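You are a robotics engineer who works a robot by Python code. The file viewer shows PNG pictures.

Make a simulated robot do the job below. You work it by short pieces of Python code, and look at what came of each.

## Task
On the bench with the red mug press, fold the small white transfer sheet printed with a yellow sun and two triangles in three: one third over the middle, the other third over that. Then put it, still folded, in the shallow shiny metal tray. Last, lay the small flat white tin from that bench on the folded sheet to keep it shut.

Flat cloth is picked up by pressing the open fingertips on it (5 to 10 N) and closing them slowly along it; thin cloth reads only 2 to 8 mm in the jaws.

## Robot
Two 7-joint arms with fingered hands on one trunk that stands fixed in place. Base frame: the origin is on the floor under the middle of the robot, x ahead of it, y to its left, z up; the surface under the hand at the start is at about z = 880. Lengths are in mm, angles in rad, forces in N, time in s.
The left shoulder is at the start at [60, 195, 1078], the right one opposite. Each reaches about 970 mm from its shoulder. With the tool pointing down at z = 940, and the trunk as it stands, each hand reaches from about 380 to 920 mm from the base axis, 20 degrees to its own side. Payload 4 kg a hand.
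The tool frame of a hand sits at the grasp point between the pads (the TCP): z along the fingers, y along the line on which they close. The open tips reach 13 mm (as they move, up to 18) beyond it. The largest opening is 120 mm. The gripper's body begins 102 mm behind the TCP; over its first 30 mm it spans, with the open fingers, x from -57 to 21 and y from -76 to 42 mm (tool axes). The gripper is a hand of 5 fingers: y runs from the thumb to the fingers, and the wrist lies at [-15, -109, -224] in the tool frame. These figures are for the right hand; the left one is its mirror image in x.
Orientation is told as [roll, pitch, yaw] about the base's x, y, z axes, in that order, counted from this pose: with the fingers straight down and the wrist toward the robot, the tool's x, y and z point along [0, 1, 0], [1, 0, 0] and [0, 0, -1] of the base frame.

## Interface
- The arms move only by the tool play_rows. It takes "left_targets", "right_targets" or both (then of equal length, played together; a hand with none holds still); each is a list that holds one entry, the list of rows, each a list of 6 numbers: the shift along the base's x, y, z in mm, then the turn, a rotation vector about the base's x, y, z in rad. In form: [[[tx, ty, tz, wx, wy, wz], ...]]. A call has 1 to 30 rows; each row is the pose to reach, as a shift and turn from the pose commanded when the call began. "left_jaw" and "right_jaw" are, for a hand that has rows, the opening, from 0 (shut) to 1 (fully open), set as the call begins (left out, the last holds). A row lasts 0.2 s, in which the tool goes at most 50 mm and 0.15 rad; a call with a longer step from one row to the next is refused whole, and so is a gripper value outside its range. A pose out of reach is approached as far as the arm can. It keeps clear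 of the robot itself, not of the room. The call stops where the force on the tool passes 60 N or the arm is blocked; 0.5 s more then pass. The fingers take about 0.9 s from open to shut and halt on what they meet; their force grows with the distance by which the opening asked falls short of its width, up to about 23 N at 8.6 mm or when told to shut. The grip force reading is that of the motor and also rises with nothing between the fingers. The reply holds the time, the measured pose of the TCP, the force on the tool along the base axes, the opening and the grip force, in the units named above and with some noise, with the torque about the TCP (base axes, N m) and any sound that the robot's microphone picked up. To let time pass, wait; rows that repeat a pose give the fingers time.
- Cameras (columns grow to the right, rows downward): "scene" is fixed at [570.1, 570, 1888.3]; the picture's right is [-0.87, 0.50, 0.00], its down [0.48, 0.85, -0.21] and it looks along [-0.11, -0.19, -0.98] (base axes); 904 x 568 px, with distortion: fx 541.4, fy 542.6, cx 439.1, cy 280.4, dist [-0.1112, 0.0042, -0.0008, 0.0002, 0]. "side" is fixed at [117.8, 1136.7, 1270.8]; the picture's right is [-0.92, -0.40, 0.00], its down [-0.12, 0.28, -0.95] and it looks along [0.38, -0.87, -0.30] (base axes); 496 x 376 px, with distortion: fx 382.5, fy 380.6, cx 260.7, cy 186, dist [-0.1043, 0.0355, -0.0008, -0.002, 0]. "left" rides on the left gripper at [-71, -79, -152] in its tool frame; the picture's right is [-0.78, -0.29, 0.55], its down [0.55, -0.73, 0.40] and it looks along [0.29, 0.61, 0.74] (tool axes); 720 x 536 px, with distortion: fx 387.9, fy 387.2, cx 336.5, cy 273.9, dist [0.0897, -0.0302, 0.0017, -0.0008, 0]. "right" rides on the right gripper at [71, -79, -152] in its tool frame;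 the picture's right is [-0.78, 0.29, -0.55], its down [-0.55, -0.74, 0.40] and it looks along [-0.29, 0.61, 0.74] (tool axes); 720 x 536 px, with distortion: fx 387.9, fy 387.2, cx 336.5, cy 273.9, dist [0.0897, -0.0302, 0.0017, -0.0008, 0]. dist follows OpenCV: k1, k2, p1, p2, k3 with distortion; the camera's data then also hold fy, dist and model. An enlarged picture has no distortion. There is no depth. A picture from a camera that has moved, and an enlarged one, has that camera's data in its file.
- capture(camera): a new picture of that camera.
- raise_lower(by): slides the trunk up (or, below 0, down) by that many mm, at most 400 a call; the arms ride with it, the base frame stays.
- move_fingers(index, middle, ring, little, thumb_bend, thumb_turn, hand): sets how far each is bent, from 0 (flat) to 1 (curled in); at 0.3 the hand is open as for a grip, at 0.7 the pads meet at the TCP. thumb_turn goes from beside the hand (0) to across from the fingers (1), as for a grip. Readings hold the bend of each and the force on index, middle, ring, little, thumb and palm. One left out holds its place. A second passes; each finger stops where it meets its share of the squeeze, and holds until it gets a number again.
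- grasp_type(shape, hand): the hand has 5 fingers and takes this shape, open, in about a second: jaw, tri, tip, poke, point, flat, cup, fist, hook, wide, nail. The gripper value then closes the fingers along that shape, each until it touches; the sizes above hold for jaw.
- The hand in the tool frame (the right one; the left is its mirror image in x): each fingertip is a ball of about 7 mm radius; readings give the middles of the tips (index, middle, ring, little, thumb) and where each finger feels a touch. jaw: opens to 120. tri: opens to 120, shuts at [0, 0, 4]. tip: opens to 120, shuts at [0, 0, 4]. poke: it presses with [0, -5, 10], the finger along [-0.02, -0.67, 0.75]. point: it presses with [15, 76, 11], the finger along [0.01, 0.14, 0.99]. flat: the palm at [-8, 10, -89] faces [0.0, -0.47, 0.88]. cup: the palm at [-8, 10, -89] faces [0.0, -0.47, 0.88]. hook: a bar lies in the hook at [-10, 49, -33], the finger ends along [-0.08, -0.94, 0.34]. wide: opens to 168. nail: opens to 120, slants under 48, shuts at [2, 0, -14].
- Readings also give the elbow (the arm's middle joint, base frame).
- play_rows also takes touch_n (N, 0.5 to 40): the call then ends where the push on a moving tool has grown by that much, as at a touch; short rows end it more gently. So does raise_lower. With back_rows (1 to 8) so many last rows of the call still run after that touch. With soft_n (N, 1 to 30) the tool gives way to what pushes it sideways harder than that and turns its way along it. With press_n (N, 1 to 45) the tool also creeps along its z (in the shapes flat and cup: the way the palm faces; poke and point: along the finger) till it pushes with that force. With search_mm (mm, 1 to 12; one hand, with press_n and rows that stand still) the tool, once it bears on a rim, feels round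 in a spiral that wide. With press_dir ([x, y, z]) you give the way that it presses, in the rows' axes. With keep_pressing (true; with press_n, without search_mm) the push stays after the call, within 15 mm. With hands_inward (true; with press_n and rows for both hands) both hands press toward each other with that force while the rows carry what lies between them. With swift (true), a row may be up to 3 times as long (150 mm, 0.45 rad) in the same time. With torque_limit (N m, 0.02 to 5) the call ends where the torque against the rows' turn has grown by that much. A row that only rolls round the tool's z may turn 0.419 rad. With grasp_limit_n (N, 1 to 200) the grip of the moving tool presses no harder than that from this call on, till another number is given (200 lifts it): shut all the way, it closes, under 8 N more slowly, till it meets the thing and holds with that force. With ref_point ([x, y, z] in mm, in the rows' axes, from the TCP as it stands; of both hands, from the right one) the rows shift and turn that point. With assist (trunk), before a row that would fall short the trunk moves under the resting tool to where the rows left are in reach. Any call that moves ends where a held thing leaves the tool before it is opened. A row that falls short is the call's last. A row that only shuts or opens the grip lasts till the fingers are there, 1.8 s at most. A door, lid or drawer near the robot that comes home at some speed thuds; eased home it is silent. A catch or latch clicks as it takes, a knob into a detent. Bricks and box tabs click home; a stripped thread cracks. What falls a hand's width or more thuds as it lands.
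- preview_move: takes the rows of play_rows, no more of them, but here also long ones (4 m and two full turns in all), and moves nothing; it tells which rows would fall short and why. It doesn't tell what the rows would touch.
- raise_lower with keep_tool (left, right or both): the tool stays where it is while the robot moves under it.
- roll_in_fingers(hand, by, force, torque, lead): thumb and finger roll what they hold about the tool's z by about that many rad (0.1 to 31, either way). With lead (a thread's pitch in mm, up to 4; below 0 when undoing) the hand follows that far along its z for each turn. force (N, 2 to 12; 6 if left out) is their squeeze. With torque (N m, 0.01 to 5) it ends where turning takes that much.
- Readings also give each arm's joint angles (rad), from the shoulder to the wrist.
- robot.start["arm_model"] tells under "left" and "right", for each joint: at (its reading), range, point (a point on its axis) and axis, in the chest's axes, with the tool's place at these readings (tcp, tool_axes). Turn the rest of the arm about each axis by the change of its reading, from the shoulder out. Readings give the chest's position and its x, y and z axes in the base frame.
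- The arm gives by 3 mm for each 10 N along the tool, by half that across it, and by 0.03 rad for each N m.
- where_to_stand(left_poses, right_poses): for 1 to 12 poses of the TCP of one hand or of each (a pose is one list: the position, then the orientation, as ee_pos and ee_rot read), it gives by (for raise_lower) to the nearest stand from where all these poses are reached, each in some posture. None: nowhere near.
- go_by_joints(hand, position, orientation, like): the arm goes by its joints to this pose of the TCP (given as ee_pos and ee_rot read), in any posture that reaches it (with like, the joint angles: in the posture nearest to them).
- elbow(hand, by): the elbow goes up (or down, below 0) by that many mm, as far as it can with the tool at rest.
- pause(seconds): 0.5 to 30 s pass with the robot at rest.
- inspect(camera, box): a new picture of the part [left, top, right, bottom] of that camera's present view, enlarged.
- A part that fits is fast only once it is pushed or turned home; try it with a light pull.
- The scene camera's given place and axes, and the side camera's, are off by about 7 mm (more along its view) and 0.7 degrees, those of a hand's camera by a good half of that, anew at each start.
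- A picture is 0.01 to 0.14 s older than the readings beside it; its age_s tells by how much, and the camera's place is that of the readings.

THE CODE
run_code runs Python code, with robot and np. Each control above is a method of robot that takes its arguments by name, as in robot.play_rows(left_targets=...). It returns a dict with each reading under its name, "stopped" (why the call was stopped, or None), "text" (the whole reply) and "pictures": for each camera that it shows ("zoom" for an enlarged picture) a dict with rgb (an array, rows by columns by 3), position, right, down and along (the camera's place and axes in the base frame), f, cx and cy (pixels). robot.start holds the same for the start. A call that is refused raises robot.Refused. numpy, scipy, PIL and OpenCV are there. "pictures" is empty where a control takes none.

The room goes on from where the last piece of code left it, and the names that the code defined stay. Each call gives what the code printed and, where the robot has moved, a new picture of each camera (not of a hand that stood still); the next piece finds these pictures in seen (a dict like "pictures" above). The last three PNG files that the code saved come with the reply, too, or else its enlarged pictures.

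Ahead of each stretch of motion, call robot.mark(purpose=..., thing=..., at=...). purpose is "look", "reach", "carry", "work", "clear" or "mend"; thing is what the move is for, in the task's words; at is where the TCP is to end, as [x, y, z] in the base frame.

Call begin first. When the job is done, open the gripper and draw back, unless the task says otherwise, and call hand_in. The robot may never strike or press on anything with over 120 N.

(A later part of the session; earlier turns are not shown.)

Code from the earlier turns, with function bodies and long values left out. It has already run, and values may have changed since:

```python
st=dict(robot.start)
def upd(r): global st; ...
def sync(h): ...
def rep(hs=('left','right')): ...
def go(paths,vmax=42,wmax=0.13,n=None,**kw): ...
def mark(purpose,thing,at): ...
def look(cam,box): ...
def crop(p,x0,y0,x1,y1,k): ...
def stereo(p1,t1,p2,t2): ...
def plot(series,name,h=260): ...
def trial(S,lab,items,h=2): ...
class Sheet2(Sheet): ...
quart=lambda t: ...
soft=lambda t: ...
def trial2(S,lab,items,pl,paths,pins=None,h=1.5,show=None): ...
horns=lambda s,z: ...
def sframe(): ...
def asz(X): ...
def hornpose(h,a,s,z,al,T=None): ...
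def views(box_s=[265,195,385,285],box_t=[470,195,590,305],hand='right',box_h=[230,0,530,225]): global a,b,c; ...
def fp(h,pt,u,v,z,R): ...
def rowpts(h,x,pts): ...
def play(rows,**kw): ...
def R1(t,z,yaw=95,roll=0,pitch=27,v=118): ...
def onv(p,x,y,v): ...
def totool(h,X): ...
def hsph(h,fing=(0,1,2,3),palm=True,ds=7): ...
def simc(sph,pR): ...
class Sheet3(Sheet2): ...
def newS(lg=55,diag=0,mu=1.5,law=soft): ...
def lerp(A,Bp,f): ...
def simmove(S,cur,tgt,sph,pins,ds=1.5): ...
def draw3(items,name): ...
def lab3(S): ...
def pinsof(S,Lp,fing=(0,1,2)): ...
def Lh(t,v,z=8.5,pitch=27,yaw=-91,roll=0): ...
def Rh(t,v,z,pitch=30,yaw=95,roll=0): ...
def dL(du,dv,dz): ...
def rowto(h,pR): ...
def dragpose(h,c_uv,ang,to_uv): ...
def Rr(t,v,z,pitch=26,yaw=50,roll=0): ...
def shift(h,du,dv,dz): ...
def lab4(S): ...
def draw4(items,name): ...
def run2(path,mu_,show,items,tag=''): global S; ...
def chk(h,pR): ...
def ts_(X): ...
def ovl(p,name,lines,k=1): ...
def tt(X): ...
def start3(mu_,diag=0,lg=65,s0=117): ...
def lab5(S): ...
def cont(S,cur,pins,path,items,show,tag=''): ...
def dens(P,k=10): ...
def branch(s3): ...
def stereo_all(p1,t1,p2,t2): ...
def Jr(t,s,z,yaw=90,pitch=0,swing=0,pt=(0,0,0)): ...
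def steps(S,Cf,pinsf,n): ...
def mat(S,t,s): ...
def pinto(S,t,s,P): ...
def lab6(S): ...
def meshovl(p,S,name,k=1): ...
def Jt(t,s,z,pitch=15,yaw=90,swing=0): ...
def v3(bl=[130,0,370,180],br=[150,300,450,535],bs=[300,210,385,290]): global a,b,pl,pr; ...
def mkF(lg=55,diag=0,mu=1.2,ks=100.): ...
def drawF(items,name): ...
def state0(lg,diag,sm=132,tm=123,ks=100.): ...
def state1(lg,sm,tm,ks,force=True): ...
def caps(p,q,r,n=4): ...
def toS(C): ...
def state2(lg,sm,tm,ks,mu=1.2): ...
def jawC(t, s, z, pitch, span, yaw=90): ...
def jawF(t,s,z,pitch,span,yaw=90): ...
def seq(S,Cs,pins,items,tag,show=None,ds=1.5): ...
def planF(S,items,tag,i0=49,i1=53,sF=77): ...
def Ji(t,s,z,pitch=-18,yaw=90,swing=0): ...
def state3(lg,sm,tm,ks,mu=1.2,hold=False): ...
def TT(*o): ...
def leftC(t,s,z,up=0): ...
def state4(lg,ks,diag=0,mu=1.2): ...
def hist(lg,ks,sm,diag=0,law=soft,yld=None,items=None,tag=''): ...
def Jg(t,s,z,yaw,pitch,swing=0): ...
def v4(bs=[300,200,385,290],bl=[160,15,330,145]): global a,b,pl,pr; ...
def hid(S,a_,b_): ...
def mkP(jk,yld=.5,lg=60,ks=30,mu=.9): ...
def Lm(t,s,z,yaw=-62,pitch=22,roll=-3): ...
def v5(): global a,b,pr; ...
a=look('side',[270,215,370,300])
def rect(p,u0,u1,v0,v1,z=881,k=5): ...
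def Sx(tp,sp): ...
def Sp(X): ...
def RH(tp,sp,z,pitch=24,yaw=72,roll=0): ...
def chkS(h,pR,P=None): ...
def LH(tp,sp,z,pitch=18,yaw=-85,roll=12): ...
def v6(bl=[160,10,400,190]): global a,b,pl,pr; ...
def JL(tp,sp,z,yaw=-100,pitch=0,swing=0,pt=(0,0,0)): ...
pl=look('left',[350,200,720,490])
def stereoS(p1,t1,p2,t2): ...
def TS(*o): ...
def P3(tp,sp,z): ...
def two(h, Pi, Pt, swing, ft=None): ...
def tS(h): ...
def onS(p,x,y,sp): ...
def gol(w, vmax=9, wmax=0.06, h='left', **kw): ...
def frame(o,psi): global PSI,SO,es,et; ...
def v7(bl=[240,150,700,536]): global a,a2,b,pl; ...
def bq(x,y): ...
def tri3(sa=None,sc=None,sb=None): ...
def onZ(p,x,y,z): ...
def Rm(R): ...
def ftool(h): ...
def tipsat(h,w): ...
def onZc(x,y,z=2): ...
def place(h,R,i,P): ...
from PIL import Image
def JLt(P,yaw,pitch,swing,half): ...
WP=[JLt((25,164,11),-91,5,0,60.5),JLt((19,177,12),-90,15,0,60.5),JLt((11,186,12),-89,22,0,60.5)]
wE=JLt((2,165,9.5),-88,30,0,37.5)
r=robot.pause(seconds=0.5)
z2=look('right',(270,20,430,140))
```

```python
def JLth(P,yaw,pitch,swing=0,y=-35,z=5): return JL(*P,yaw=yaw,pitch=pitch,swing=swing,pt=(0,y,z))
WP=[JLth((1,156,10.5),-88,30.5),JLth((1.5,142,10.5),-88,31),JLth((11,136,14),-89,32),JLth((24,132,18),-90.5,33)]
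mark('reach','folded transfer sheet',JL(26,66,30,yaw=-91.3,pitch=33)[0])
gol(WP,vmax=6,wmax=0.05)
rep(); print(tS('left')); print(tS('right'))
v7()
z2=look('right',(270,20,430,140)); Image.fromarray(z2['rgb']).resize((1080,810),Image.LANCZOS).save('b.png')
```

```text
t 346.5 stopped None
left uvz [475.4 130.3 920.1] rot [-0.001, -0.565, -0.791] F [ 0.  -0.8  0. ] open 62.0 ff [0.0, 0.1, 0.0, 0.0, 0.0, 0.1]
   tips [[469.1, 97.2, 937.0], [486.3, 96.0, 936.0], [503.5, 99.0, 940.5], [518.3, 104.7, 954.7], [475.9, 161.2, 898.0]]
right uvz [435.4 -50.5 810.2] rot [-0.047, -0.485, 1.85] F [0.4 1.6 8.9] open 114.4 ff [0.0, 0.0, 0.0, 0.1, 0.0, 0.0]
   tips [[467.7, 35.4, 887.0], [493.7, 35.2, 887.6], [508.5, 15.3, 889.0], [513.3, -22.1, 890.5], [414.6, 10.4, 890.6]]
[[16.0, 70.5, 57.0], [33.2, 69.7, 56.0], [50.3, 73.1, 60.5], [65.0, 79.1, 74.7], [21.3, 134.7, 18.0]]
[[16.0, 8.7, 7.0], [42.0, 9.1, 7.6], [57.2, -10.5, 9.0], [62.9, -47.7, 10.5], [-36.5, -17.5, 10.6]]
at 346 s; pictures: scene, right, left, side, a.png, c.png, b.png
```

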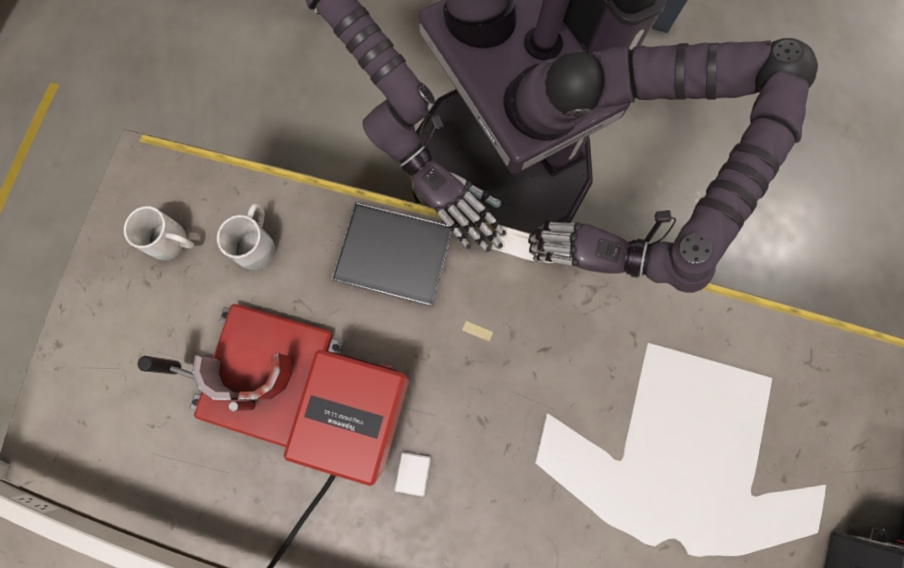

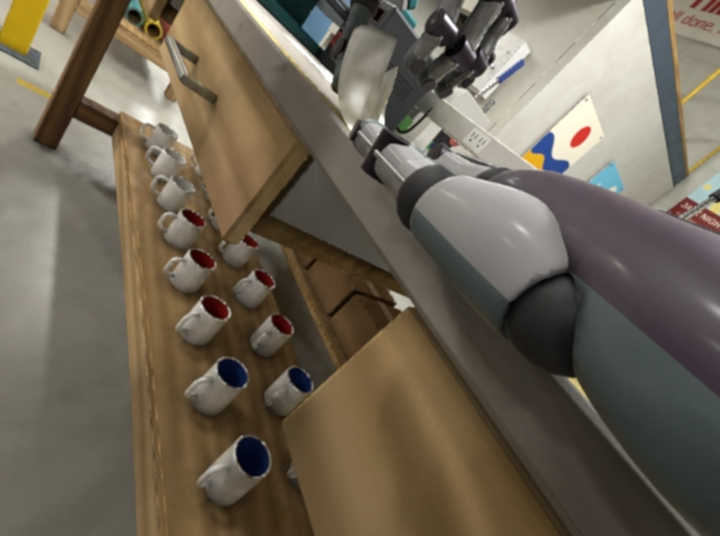

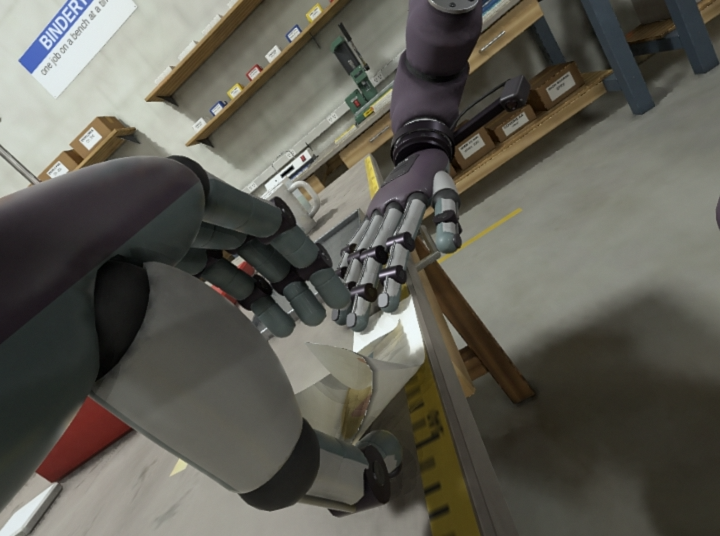

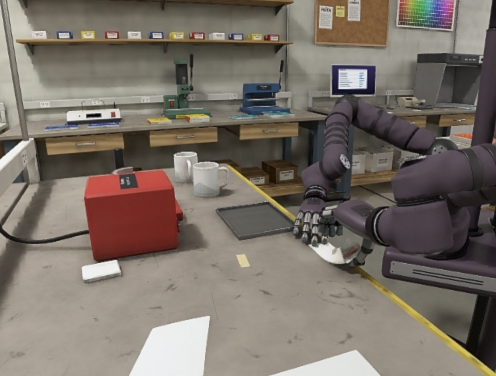

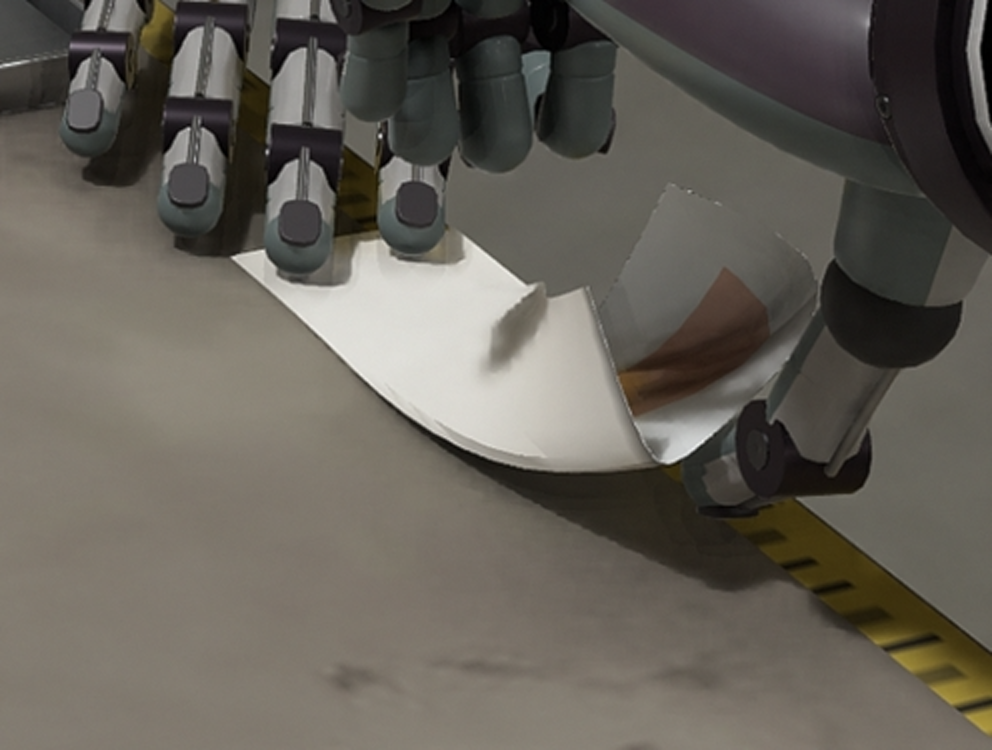

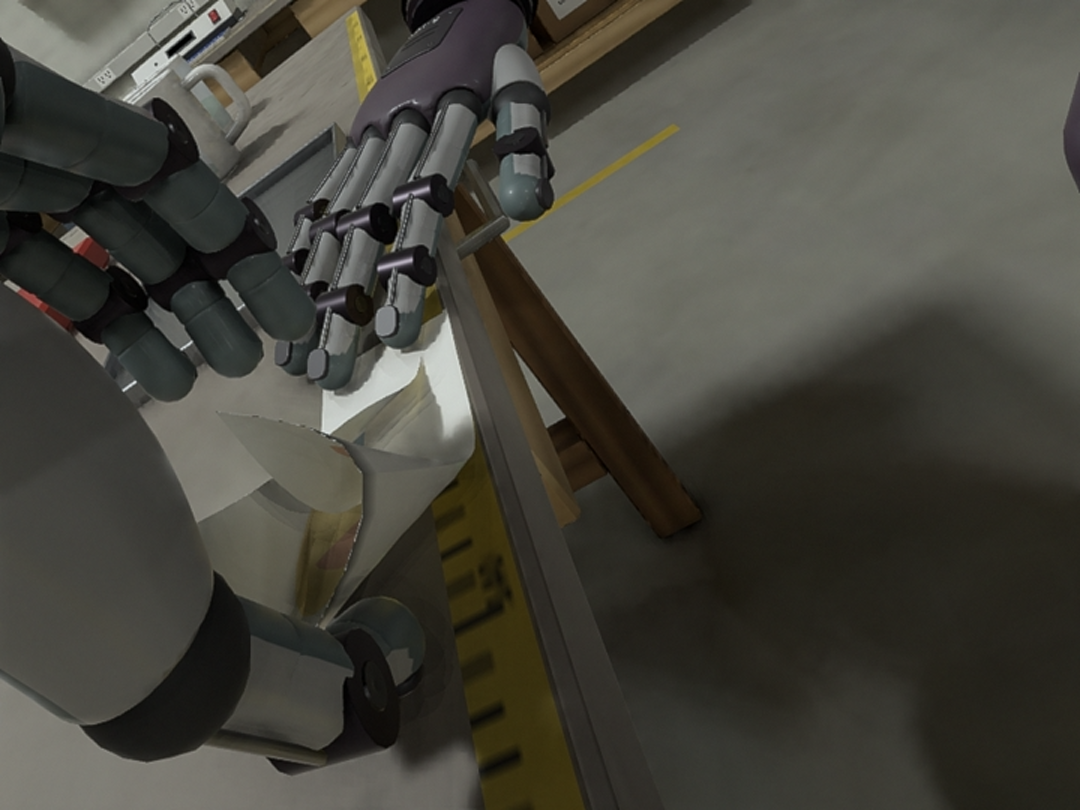

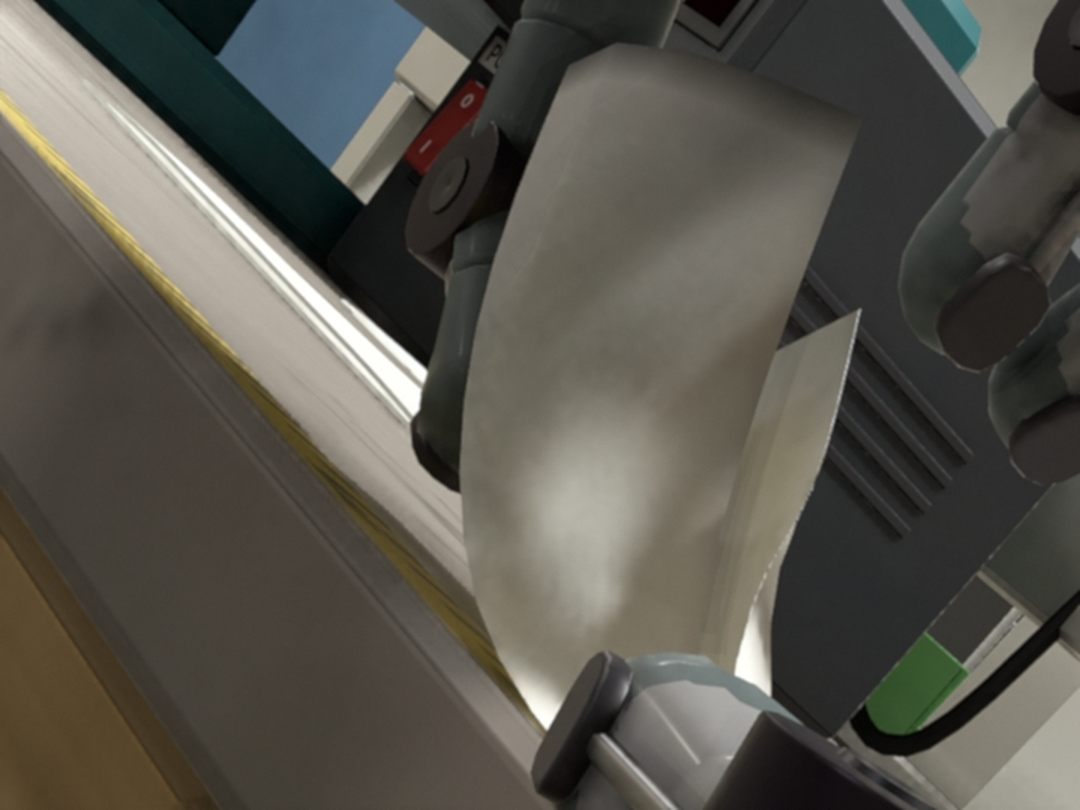

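```python
def tri4(sa=None,sc=None,sr=None):
    o=[]
    if sa: o.append((a,sa[0]/2,sa[1]/2))
    if sc: o.append((pl,sc[0]/1.5,sc[1]/1.5))
    if sr: o.append((z2,sr[0]*z2['rgb'].shape[1]/1080,sr[1]*z2['rgb'].shape[0]/810))
    return TS(*o)
print('flap1 L',tri4((670,185),(217,412),(860,120)))
print('V L',tri4((817,280),(361,480),(570,65)))
print('flap2 L',tri4((587,288),(272,480),(860,310)), tri4((587,288),None,(860,310)))
print('crease L',[onS(a,665/2,463/2,s_) for s_ in (135,140,145)])
print('flap2 kink',[onS(a,543/2,284/2,s_) for s_ in (65,75,85)])
sc=look('scene',(485,215,595,325)); Image.fromarray(rect(sc,436,586,0,210,881,4.5)).save('b.png')
```

```text
flap1 L ([26.7, 114.9, 65.4], [3.2, 0.2, 3.3])
V L ([5.6, 132.6, 49.5], [2.8, 1.8, 3.3])
flap2 L ([35.0, 106.4, 45.6], [3.5, 4.9, 8.1]) ([49.6, 125.7, 54.4], [3.3, 3.3])
crease L [[33.0, 135.0, 21.0], [36.4, 140.0, 24.3], [39.9, 145.0, 27.5]]
flap2 kink [[16.2, 65.0, 19.8], [22.5, 75.0, 25.6], [28.9, 85.0, 31.5]]
at 346 s; pictures: b.png
```

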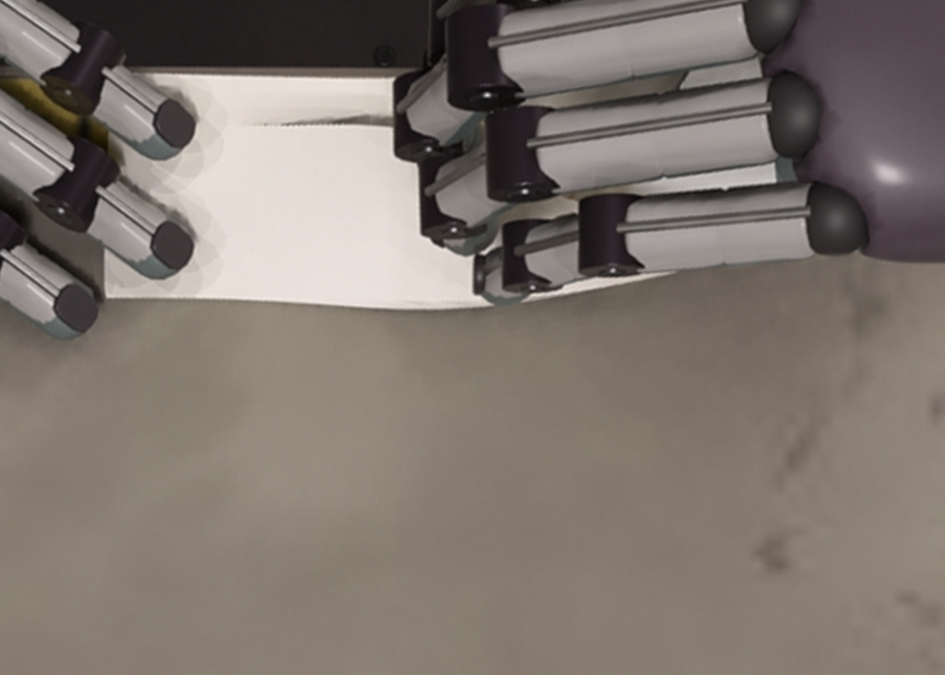

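```python
WP=[JLth((27,121,17),-91,36),JLth((31,106,16),-91.3,37)]
for w_ in WP: print(tipsat('left',w_).tolist())
gol(WP,vmax=6,wmax=0.05)
rep(); print(tS('left')); print(tS('right'))
v7()
z2=look('right',(270,0,450,135)); Image.fromarray(z2['rgb']).resize((1080,810),Image.LANCZOS).save('b.png')
```

```text
[[21.2, 63.6, 60.5], [38.4, 62.4, 59.7], [55.6, 66.0, 64.0], [70.3, 72.8, 77.8], [27.3, 125.1, 17.6]]
[[24.9, 49.4, 60.5], [42.1, 48.1, 59.7], [59.3, 51.7, 63.9], [74.0, 58.5, 77.7], [31.3, 110.1, 16.6]]
t 348.3 stopped None
left uvz [481.6 106.3 920.1] rot [0.001, -0.633, -0.811] F [0.1 0.9 0.8] open 62.0 ff [0.0, 0.0, 0.1, 0.0, 0.0, 0.0]
   tips [[474.7, 74.5, 939.2], [491.9, 72.9, 938.3], [509.1, 75.9, 942.6], [524.0, 82.2, 956.5], [482.7, 135.6, 896.0]]
right uvz [435.2 -50.8 810.1] rot [-0.046, -0.488, 1.856] F [1.1 0.4 9.7] open 0.0 ff [0.0, 0.1, 0.0, 0.0, 0.1, 0.1]
   tips [[466.8, 35.1, 887.2], [492.9, 35.1, 887.8], [507.8, 15.3, 889.1], [512.7, -22.1, 890.6], [413.9, 9.8, 890.7]]
[[22.1, 48.0, 59.2], [39.3, 46.8, 58.3], [56.5, 50.1, 62.6], [71.2, 56.8, 76.5], [28.7, 109.2, 16.0]]
[[15.1, 8.4, 7.2], [41.2, 9.0, 7.8], [56.5, -10.5, 9.1], [62.3, -47.8, 10.6], [-37.2, -18.1, 10.7]]
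at 348 s; pictures: scene, right, left, side, a.png, c.png, b.png
```

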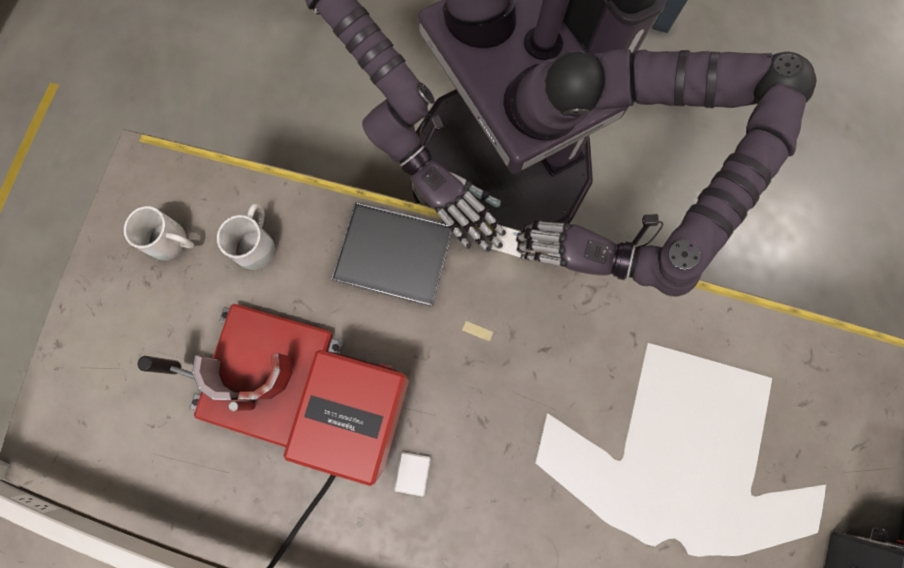

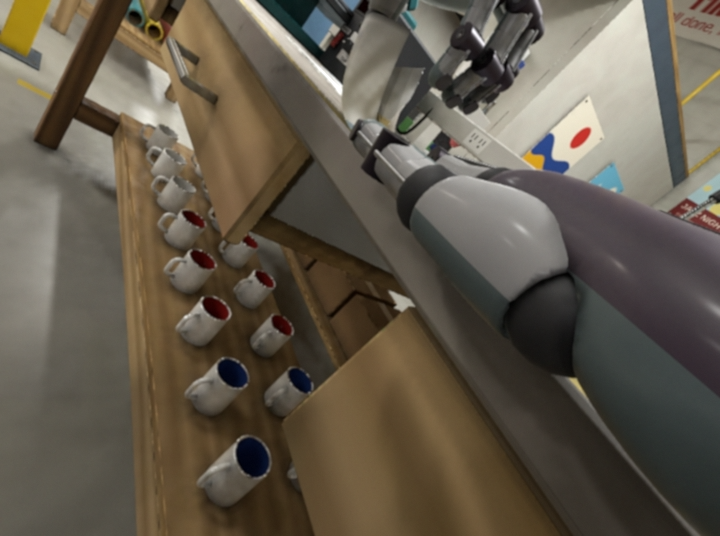

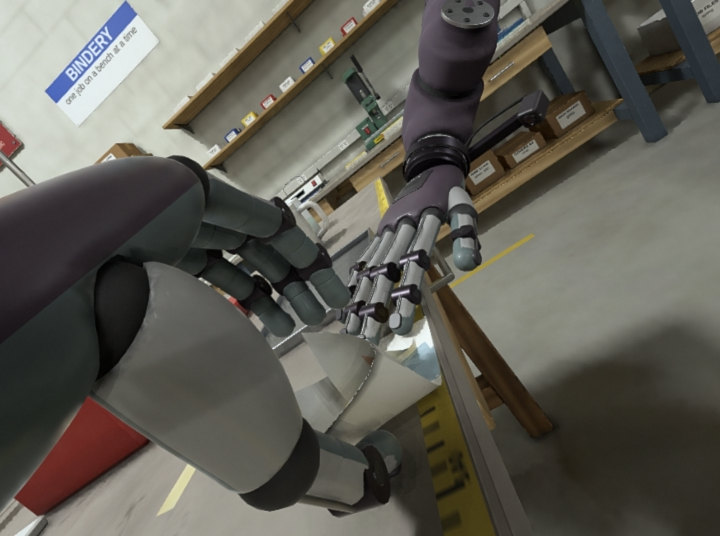

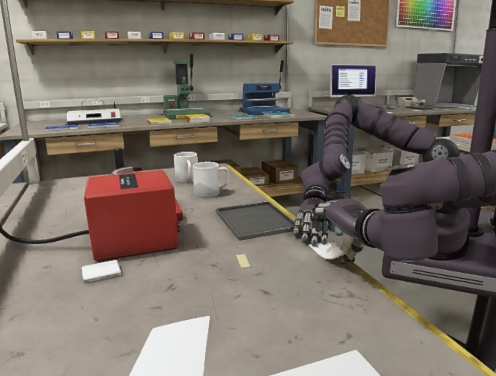

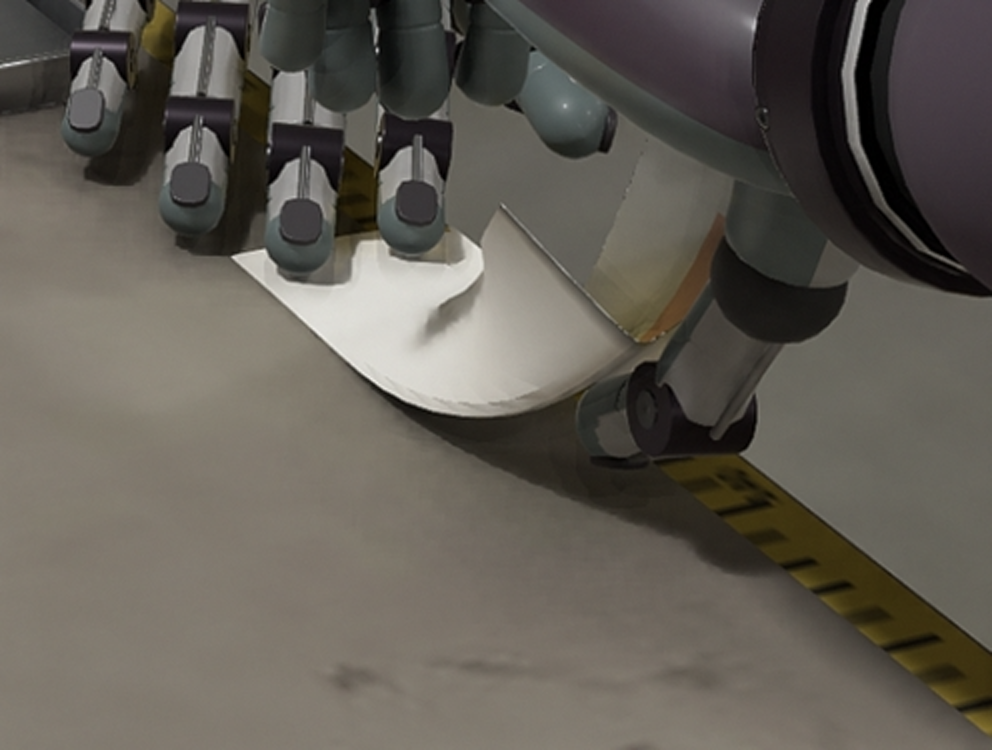

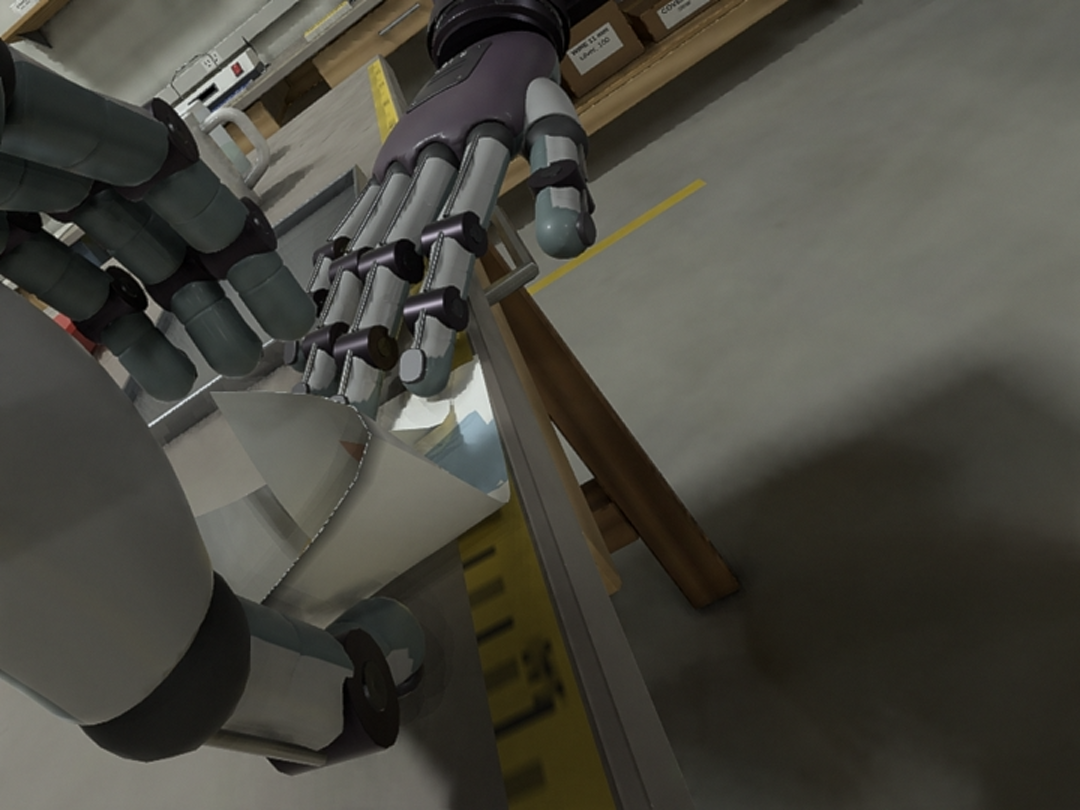

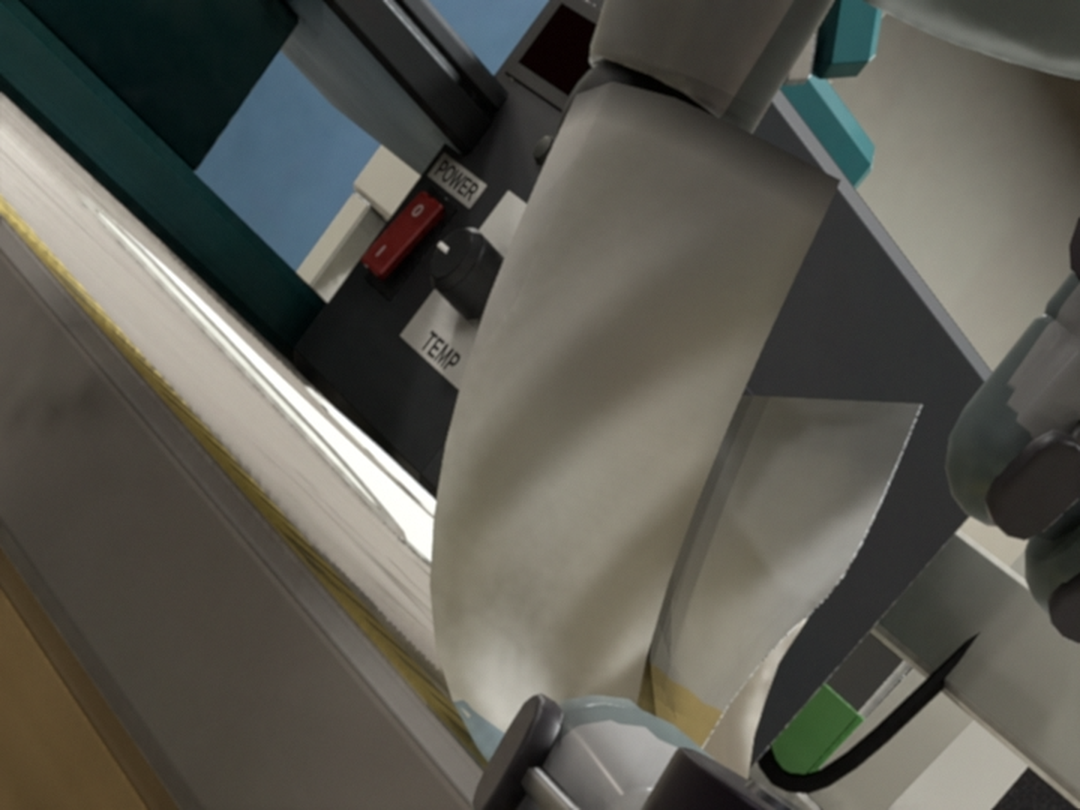

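```python
print('flap1 L',tri4(None,(212,392),(838,180)))
print('V L',tri4(None,(368,425),(600,85)))
print('flap2 L',tri4((502,206),None,(922,405)))
print('crease L',[onS(a,640/2,342/2,s_) for s_ in (110,115,120,125,130)])
print('crease',[onS(a,x/2,y/2,s_) for x,y,s_ in ((400,398,80),(470,416,95),(540,403,108),(590,380,118))])
print('flap2 kink',tri4((484,262),None,(800,625)),[onS(a,484/2,262/2,s_) for s_ in (55,65,75,85)])
print('V kink', [onZ(pl,508/1.5,498/1.5,z_) for z_ in (2,5,10)])
z3=look('left',(120,200,400,460)); Image.fromarray(z3['rgb']).save('c.png')
```

```text
flap1 L ([26.9, 102.7, 71.4], [1.1, 1.1])
V L ([2.9, 118.0, 59.1], [2.8, 2.8])
flap2 L ([57.0, 107.8, 64.2], [3.7, 3.7])
crease L [[23.4, 110.0, 30.8], [26.7, 115.0, 33.8], [30.1, 120.0, 36.9], [33.5, 125.0, 39.9], [36.8, 130.0, 43.0]]
crease [[55.1, 80.0, 9.9], [48.9, 95.0, 12.7], [42.4, 108.0, 20.8], [38.6, 118.0, 29.8]]
flap2 kink ([39.1, 74.4, 34.2], [3.4, 3.4]) [[23.6, 55.0, 21.0], [29.6, 65.0, 26.7], [35.7, 75.0, 32.5], [41.9, 85.0, 38.3]]
V kink [array([ 3. , 75.7,  2. ]), array([ 1.9, 80. ,  5. ]), array([-0.1, 87.1, 10. ])]
at 348 s; pictures: c.png
```

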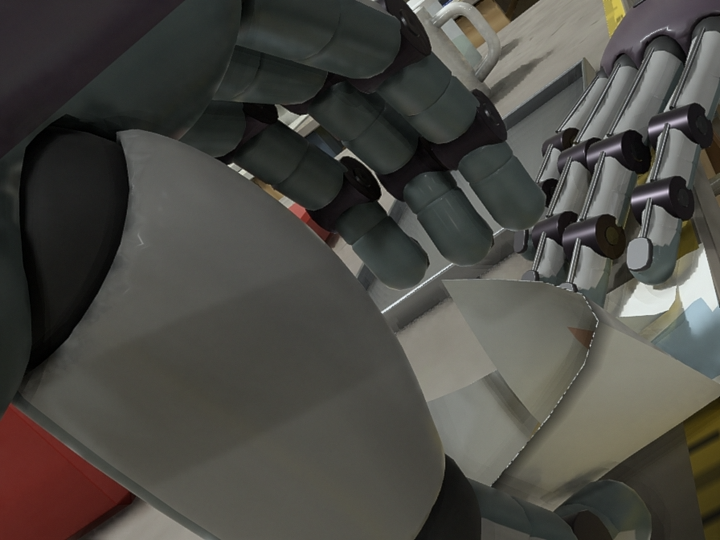

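```python
WP=[JLth((29,111,14),-89,26),JLth((29,115,12.5),-87,14),JLth((29,118,11),-87,4)]
for w_ in WP: print(tipsat('left',w_).tolist())
gol(WP,vmax=8,wmax=0.07)
rep(); print(tS('left')); print(tS('right'))
v7()
z2=look('right',(270,0,510,180)); Image.fromarray(z2['rgb']).resize((1080,810),Image.LANCZOS).save('b.png')
```

```text
[[25.4, 46.7, 46.9], [42.7, 46.4, 45.9], [59.8, 49.7, 50.7], [74.3, 54.4, 65.5], [29.2, 114.8, 15.3]]
[[28.2, 45.2, 31.4], [45.4, 45.7, 30.1], [62.4, 48.6, 35.4], [77.0, 50.6, 50.7], [29.0, 118.5, 14.6]]
[[28.3, 46.0, 17.5], [45.4, 46.7, 16.2], [62.6, 48.7, 21.6], [77.4, 48.0, 36.9], [29.1, 121.1, 13.7]]
t 350.9 stopped None
left uvz [483.9 107.7 897.5] rot [-0.007, -0.063, -0.733] F [ 0.1  0.3 -0.8] open 62.0 ff [0.0, 0.0, 0.0, 0.1, 0.0, 0.1]
   tips [[479.7, 70.3, 896.4], [496.9, 70.6, 894.9], [514.1, 72.1, 900.2], [529.0, 71.1, 915.4], [482.2, 145.3, 893.0]]
right uvz [435.2 -50.7 810.1] rot [-0.046, -0.488, 1.856] F [-0.8  0.5  8.8] open 0.0 ff [0.0, 0.0, 0.1, 0.0, 0.1, 0.0]
   tips [[466.9, 35.2, 887.2], [492.9, 35.1, 887.8], [507.8, 15.4, 889.1], [512.8, -22.0, 890.6], [414.0, 9.8, 890.7]]
[[27.2, 43.9, 16.4], [44.4, 44.6, 14.9], [61.6, 46.5, 20.2], [76.5, 45.8, 35.4], [28.0, 118.9, 13.0]]
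[[15.2, 8.5, 7.2], [41.2, 9.0, 7.8], [56.5, -10.4, 9.1], [62.4, -47.6, 10.6], [-37.1, -18.1, 10.7]]
at 351 s; pictures: scene, left, side, a.png, c.png, b.png
```

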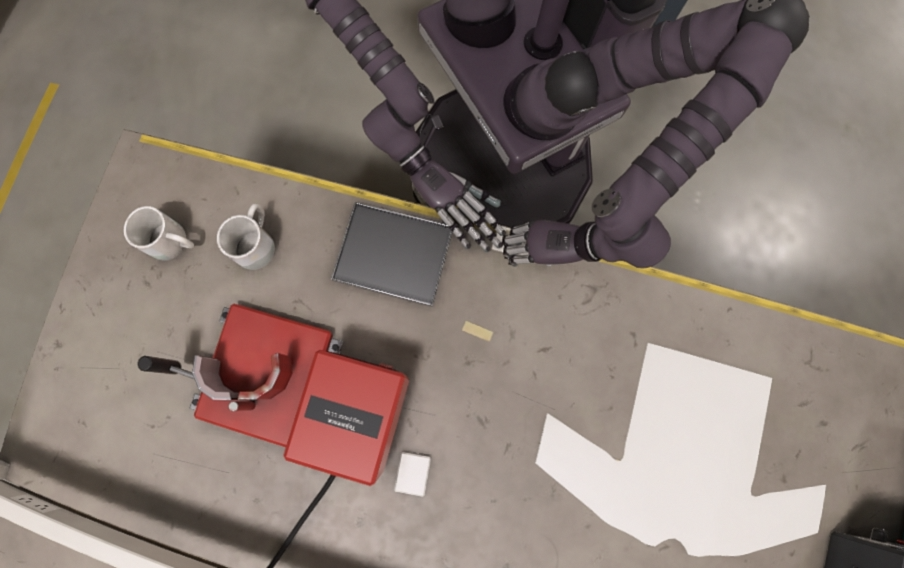

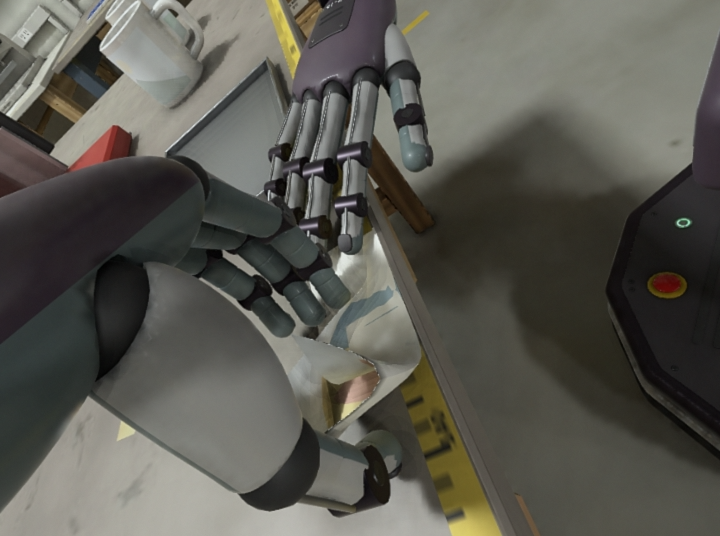

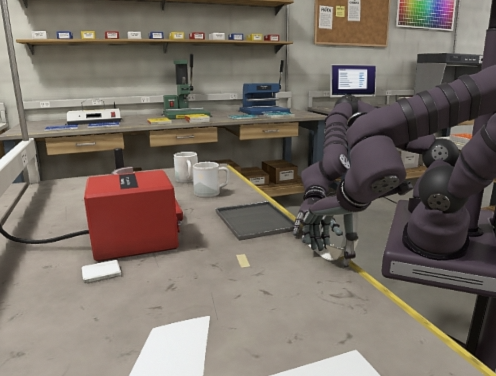

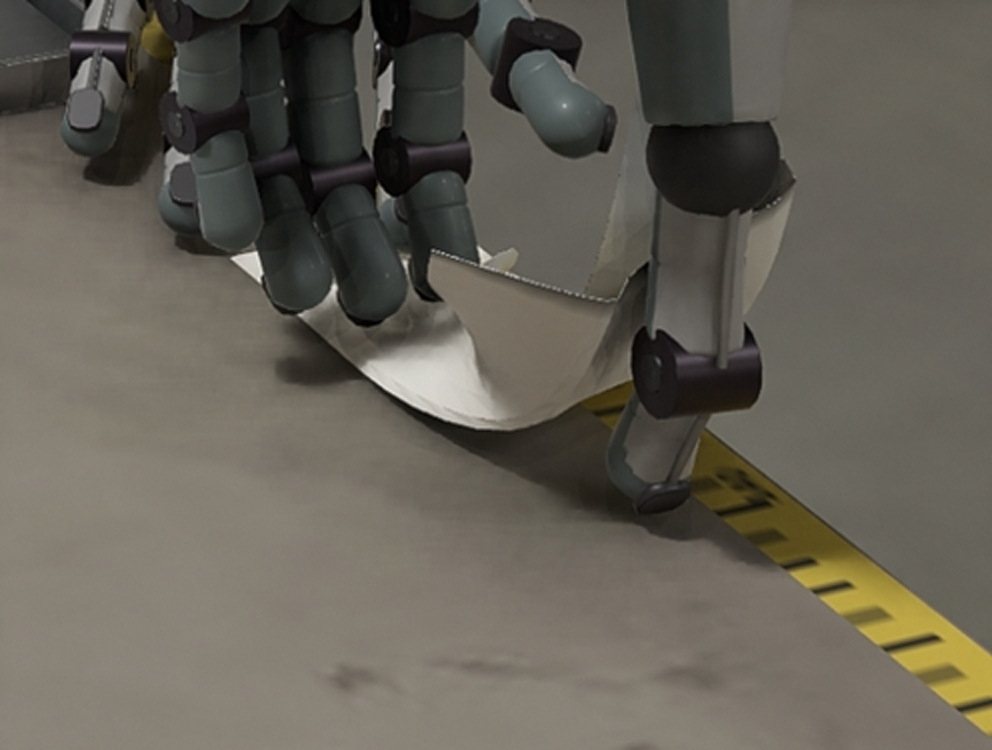

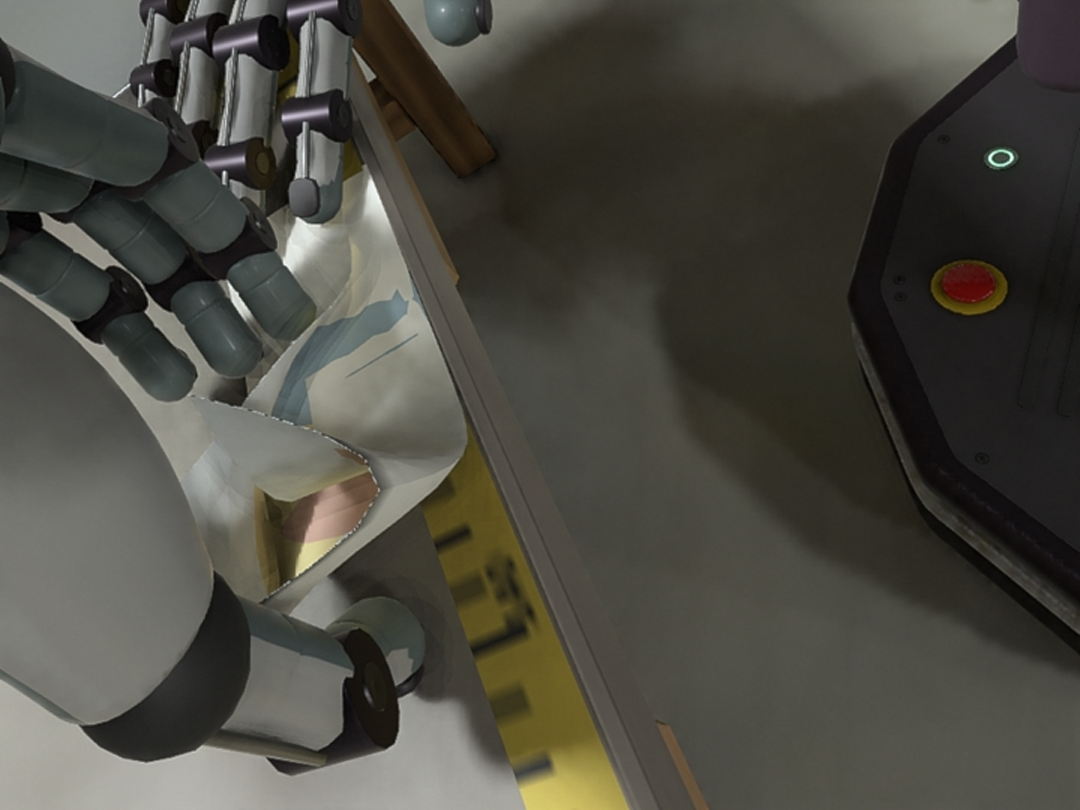

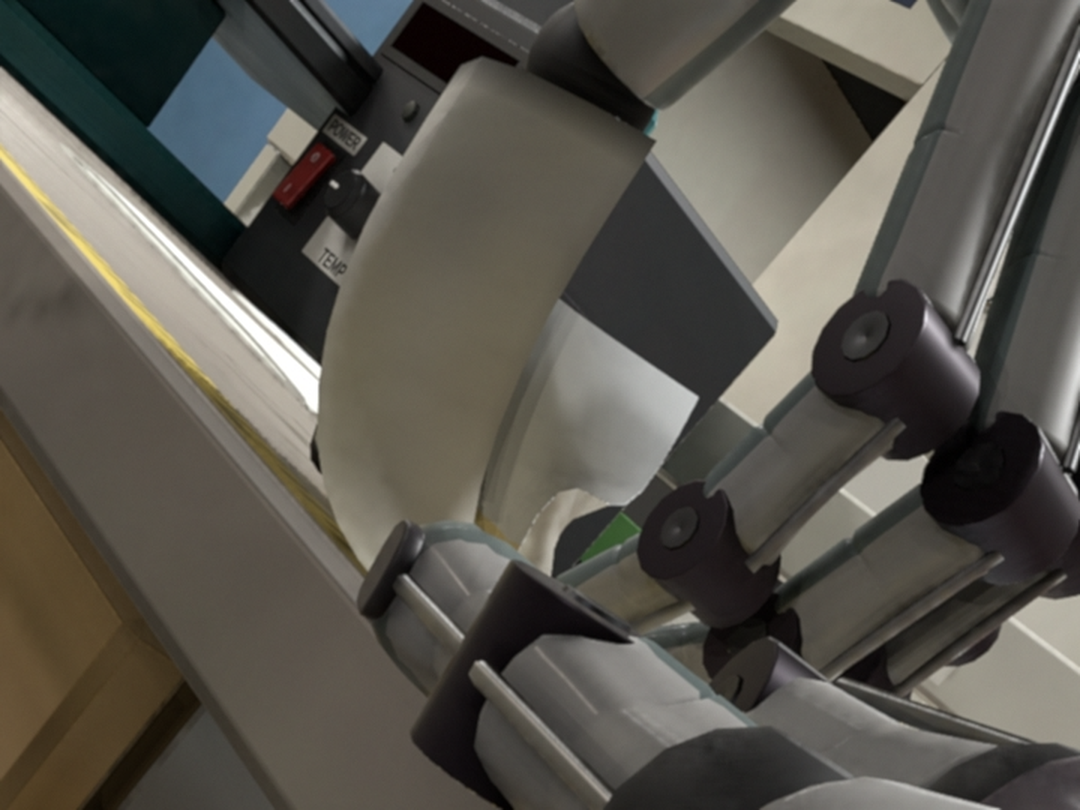

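```python
WP=[JLth((27,126,11.5),-85,9),JLth((25,135,11),-83,10)]
for w_ in WP: print(tipsat('left',w_).tolist())
mark('mend','folded transfer sheet',WP[-1][0])
gol(WP,vmax=6,wmax=0.06)
rep(); print(tS('left')); print(tS('right'))
v7()
z2=look('right',(270,0,510,180)); Image.fromarray(z2['rgb']).resize((1080,810),Image.LANCZOS).save('b.png')
```

```text
[[28.8, 54.9, 24.2], [45.9, 56.1, 22.9], [62.9, 59.1, 28.3], [77.5, 60.3, 43.7], [27.0, 129.3, 13.9]]
[[29.1, 64.2, 25.0], [46.3, 66.0, 23.7], [63.1, 69.7, 29.1], [77.7, 71.6, 44.4], [24.9, 138.3, 13.4]]
t 352.6 stopped None
left uvz [481.8 128.1 900.7] rot [0.0, -0.164, -0.664] F [ 0.4 -0.6 -0.3] open 62.0 ff [0.0, 0.0, 0.0, 0.0, 0.0, 0.1]
   tips [[480.2, 90.5, 903.3], [497.3, 91.9, 902.0], [514.3, 95.2, 907.4], [528.9, 96.6, 922.7], [477.6, 164.9, 892.4]]
right uvz [435.3 -50.6 810.2] rot [-0.046, -0.489, 1.853] F [-0.9  0.6  8.7] open 114.2 ff [0.0, 0.1, 0.0, 0.1, 0.1, 0.0]
   tips [[467.2, 35.1, 887.3], [493.2, 35.0, 888.0], [508.1, 15.1, 889.3], [512.9, -22.3, 890.7], [414.2, 9.9, 890.8]]
[[27.2, 64.1, 23.3], [44.3, 65.9, 22.0], [61.2, 69.6, 27.4], [75.8, 71.3, 42.7], [23.0, 138.4, 12.4]]
[[15.5, 8.4, 7.3], [41.5, 8.9, 8.0], [56.8, -10.7, 9.3], [62.5, -47.9, 10.7], [-36.9, -18.0, 10.8]]
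at 353 s; pictures: scene, right, left, side, a.png, c.png, b.png
```

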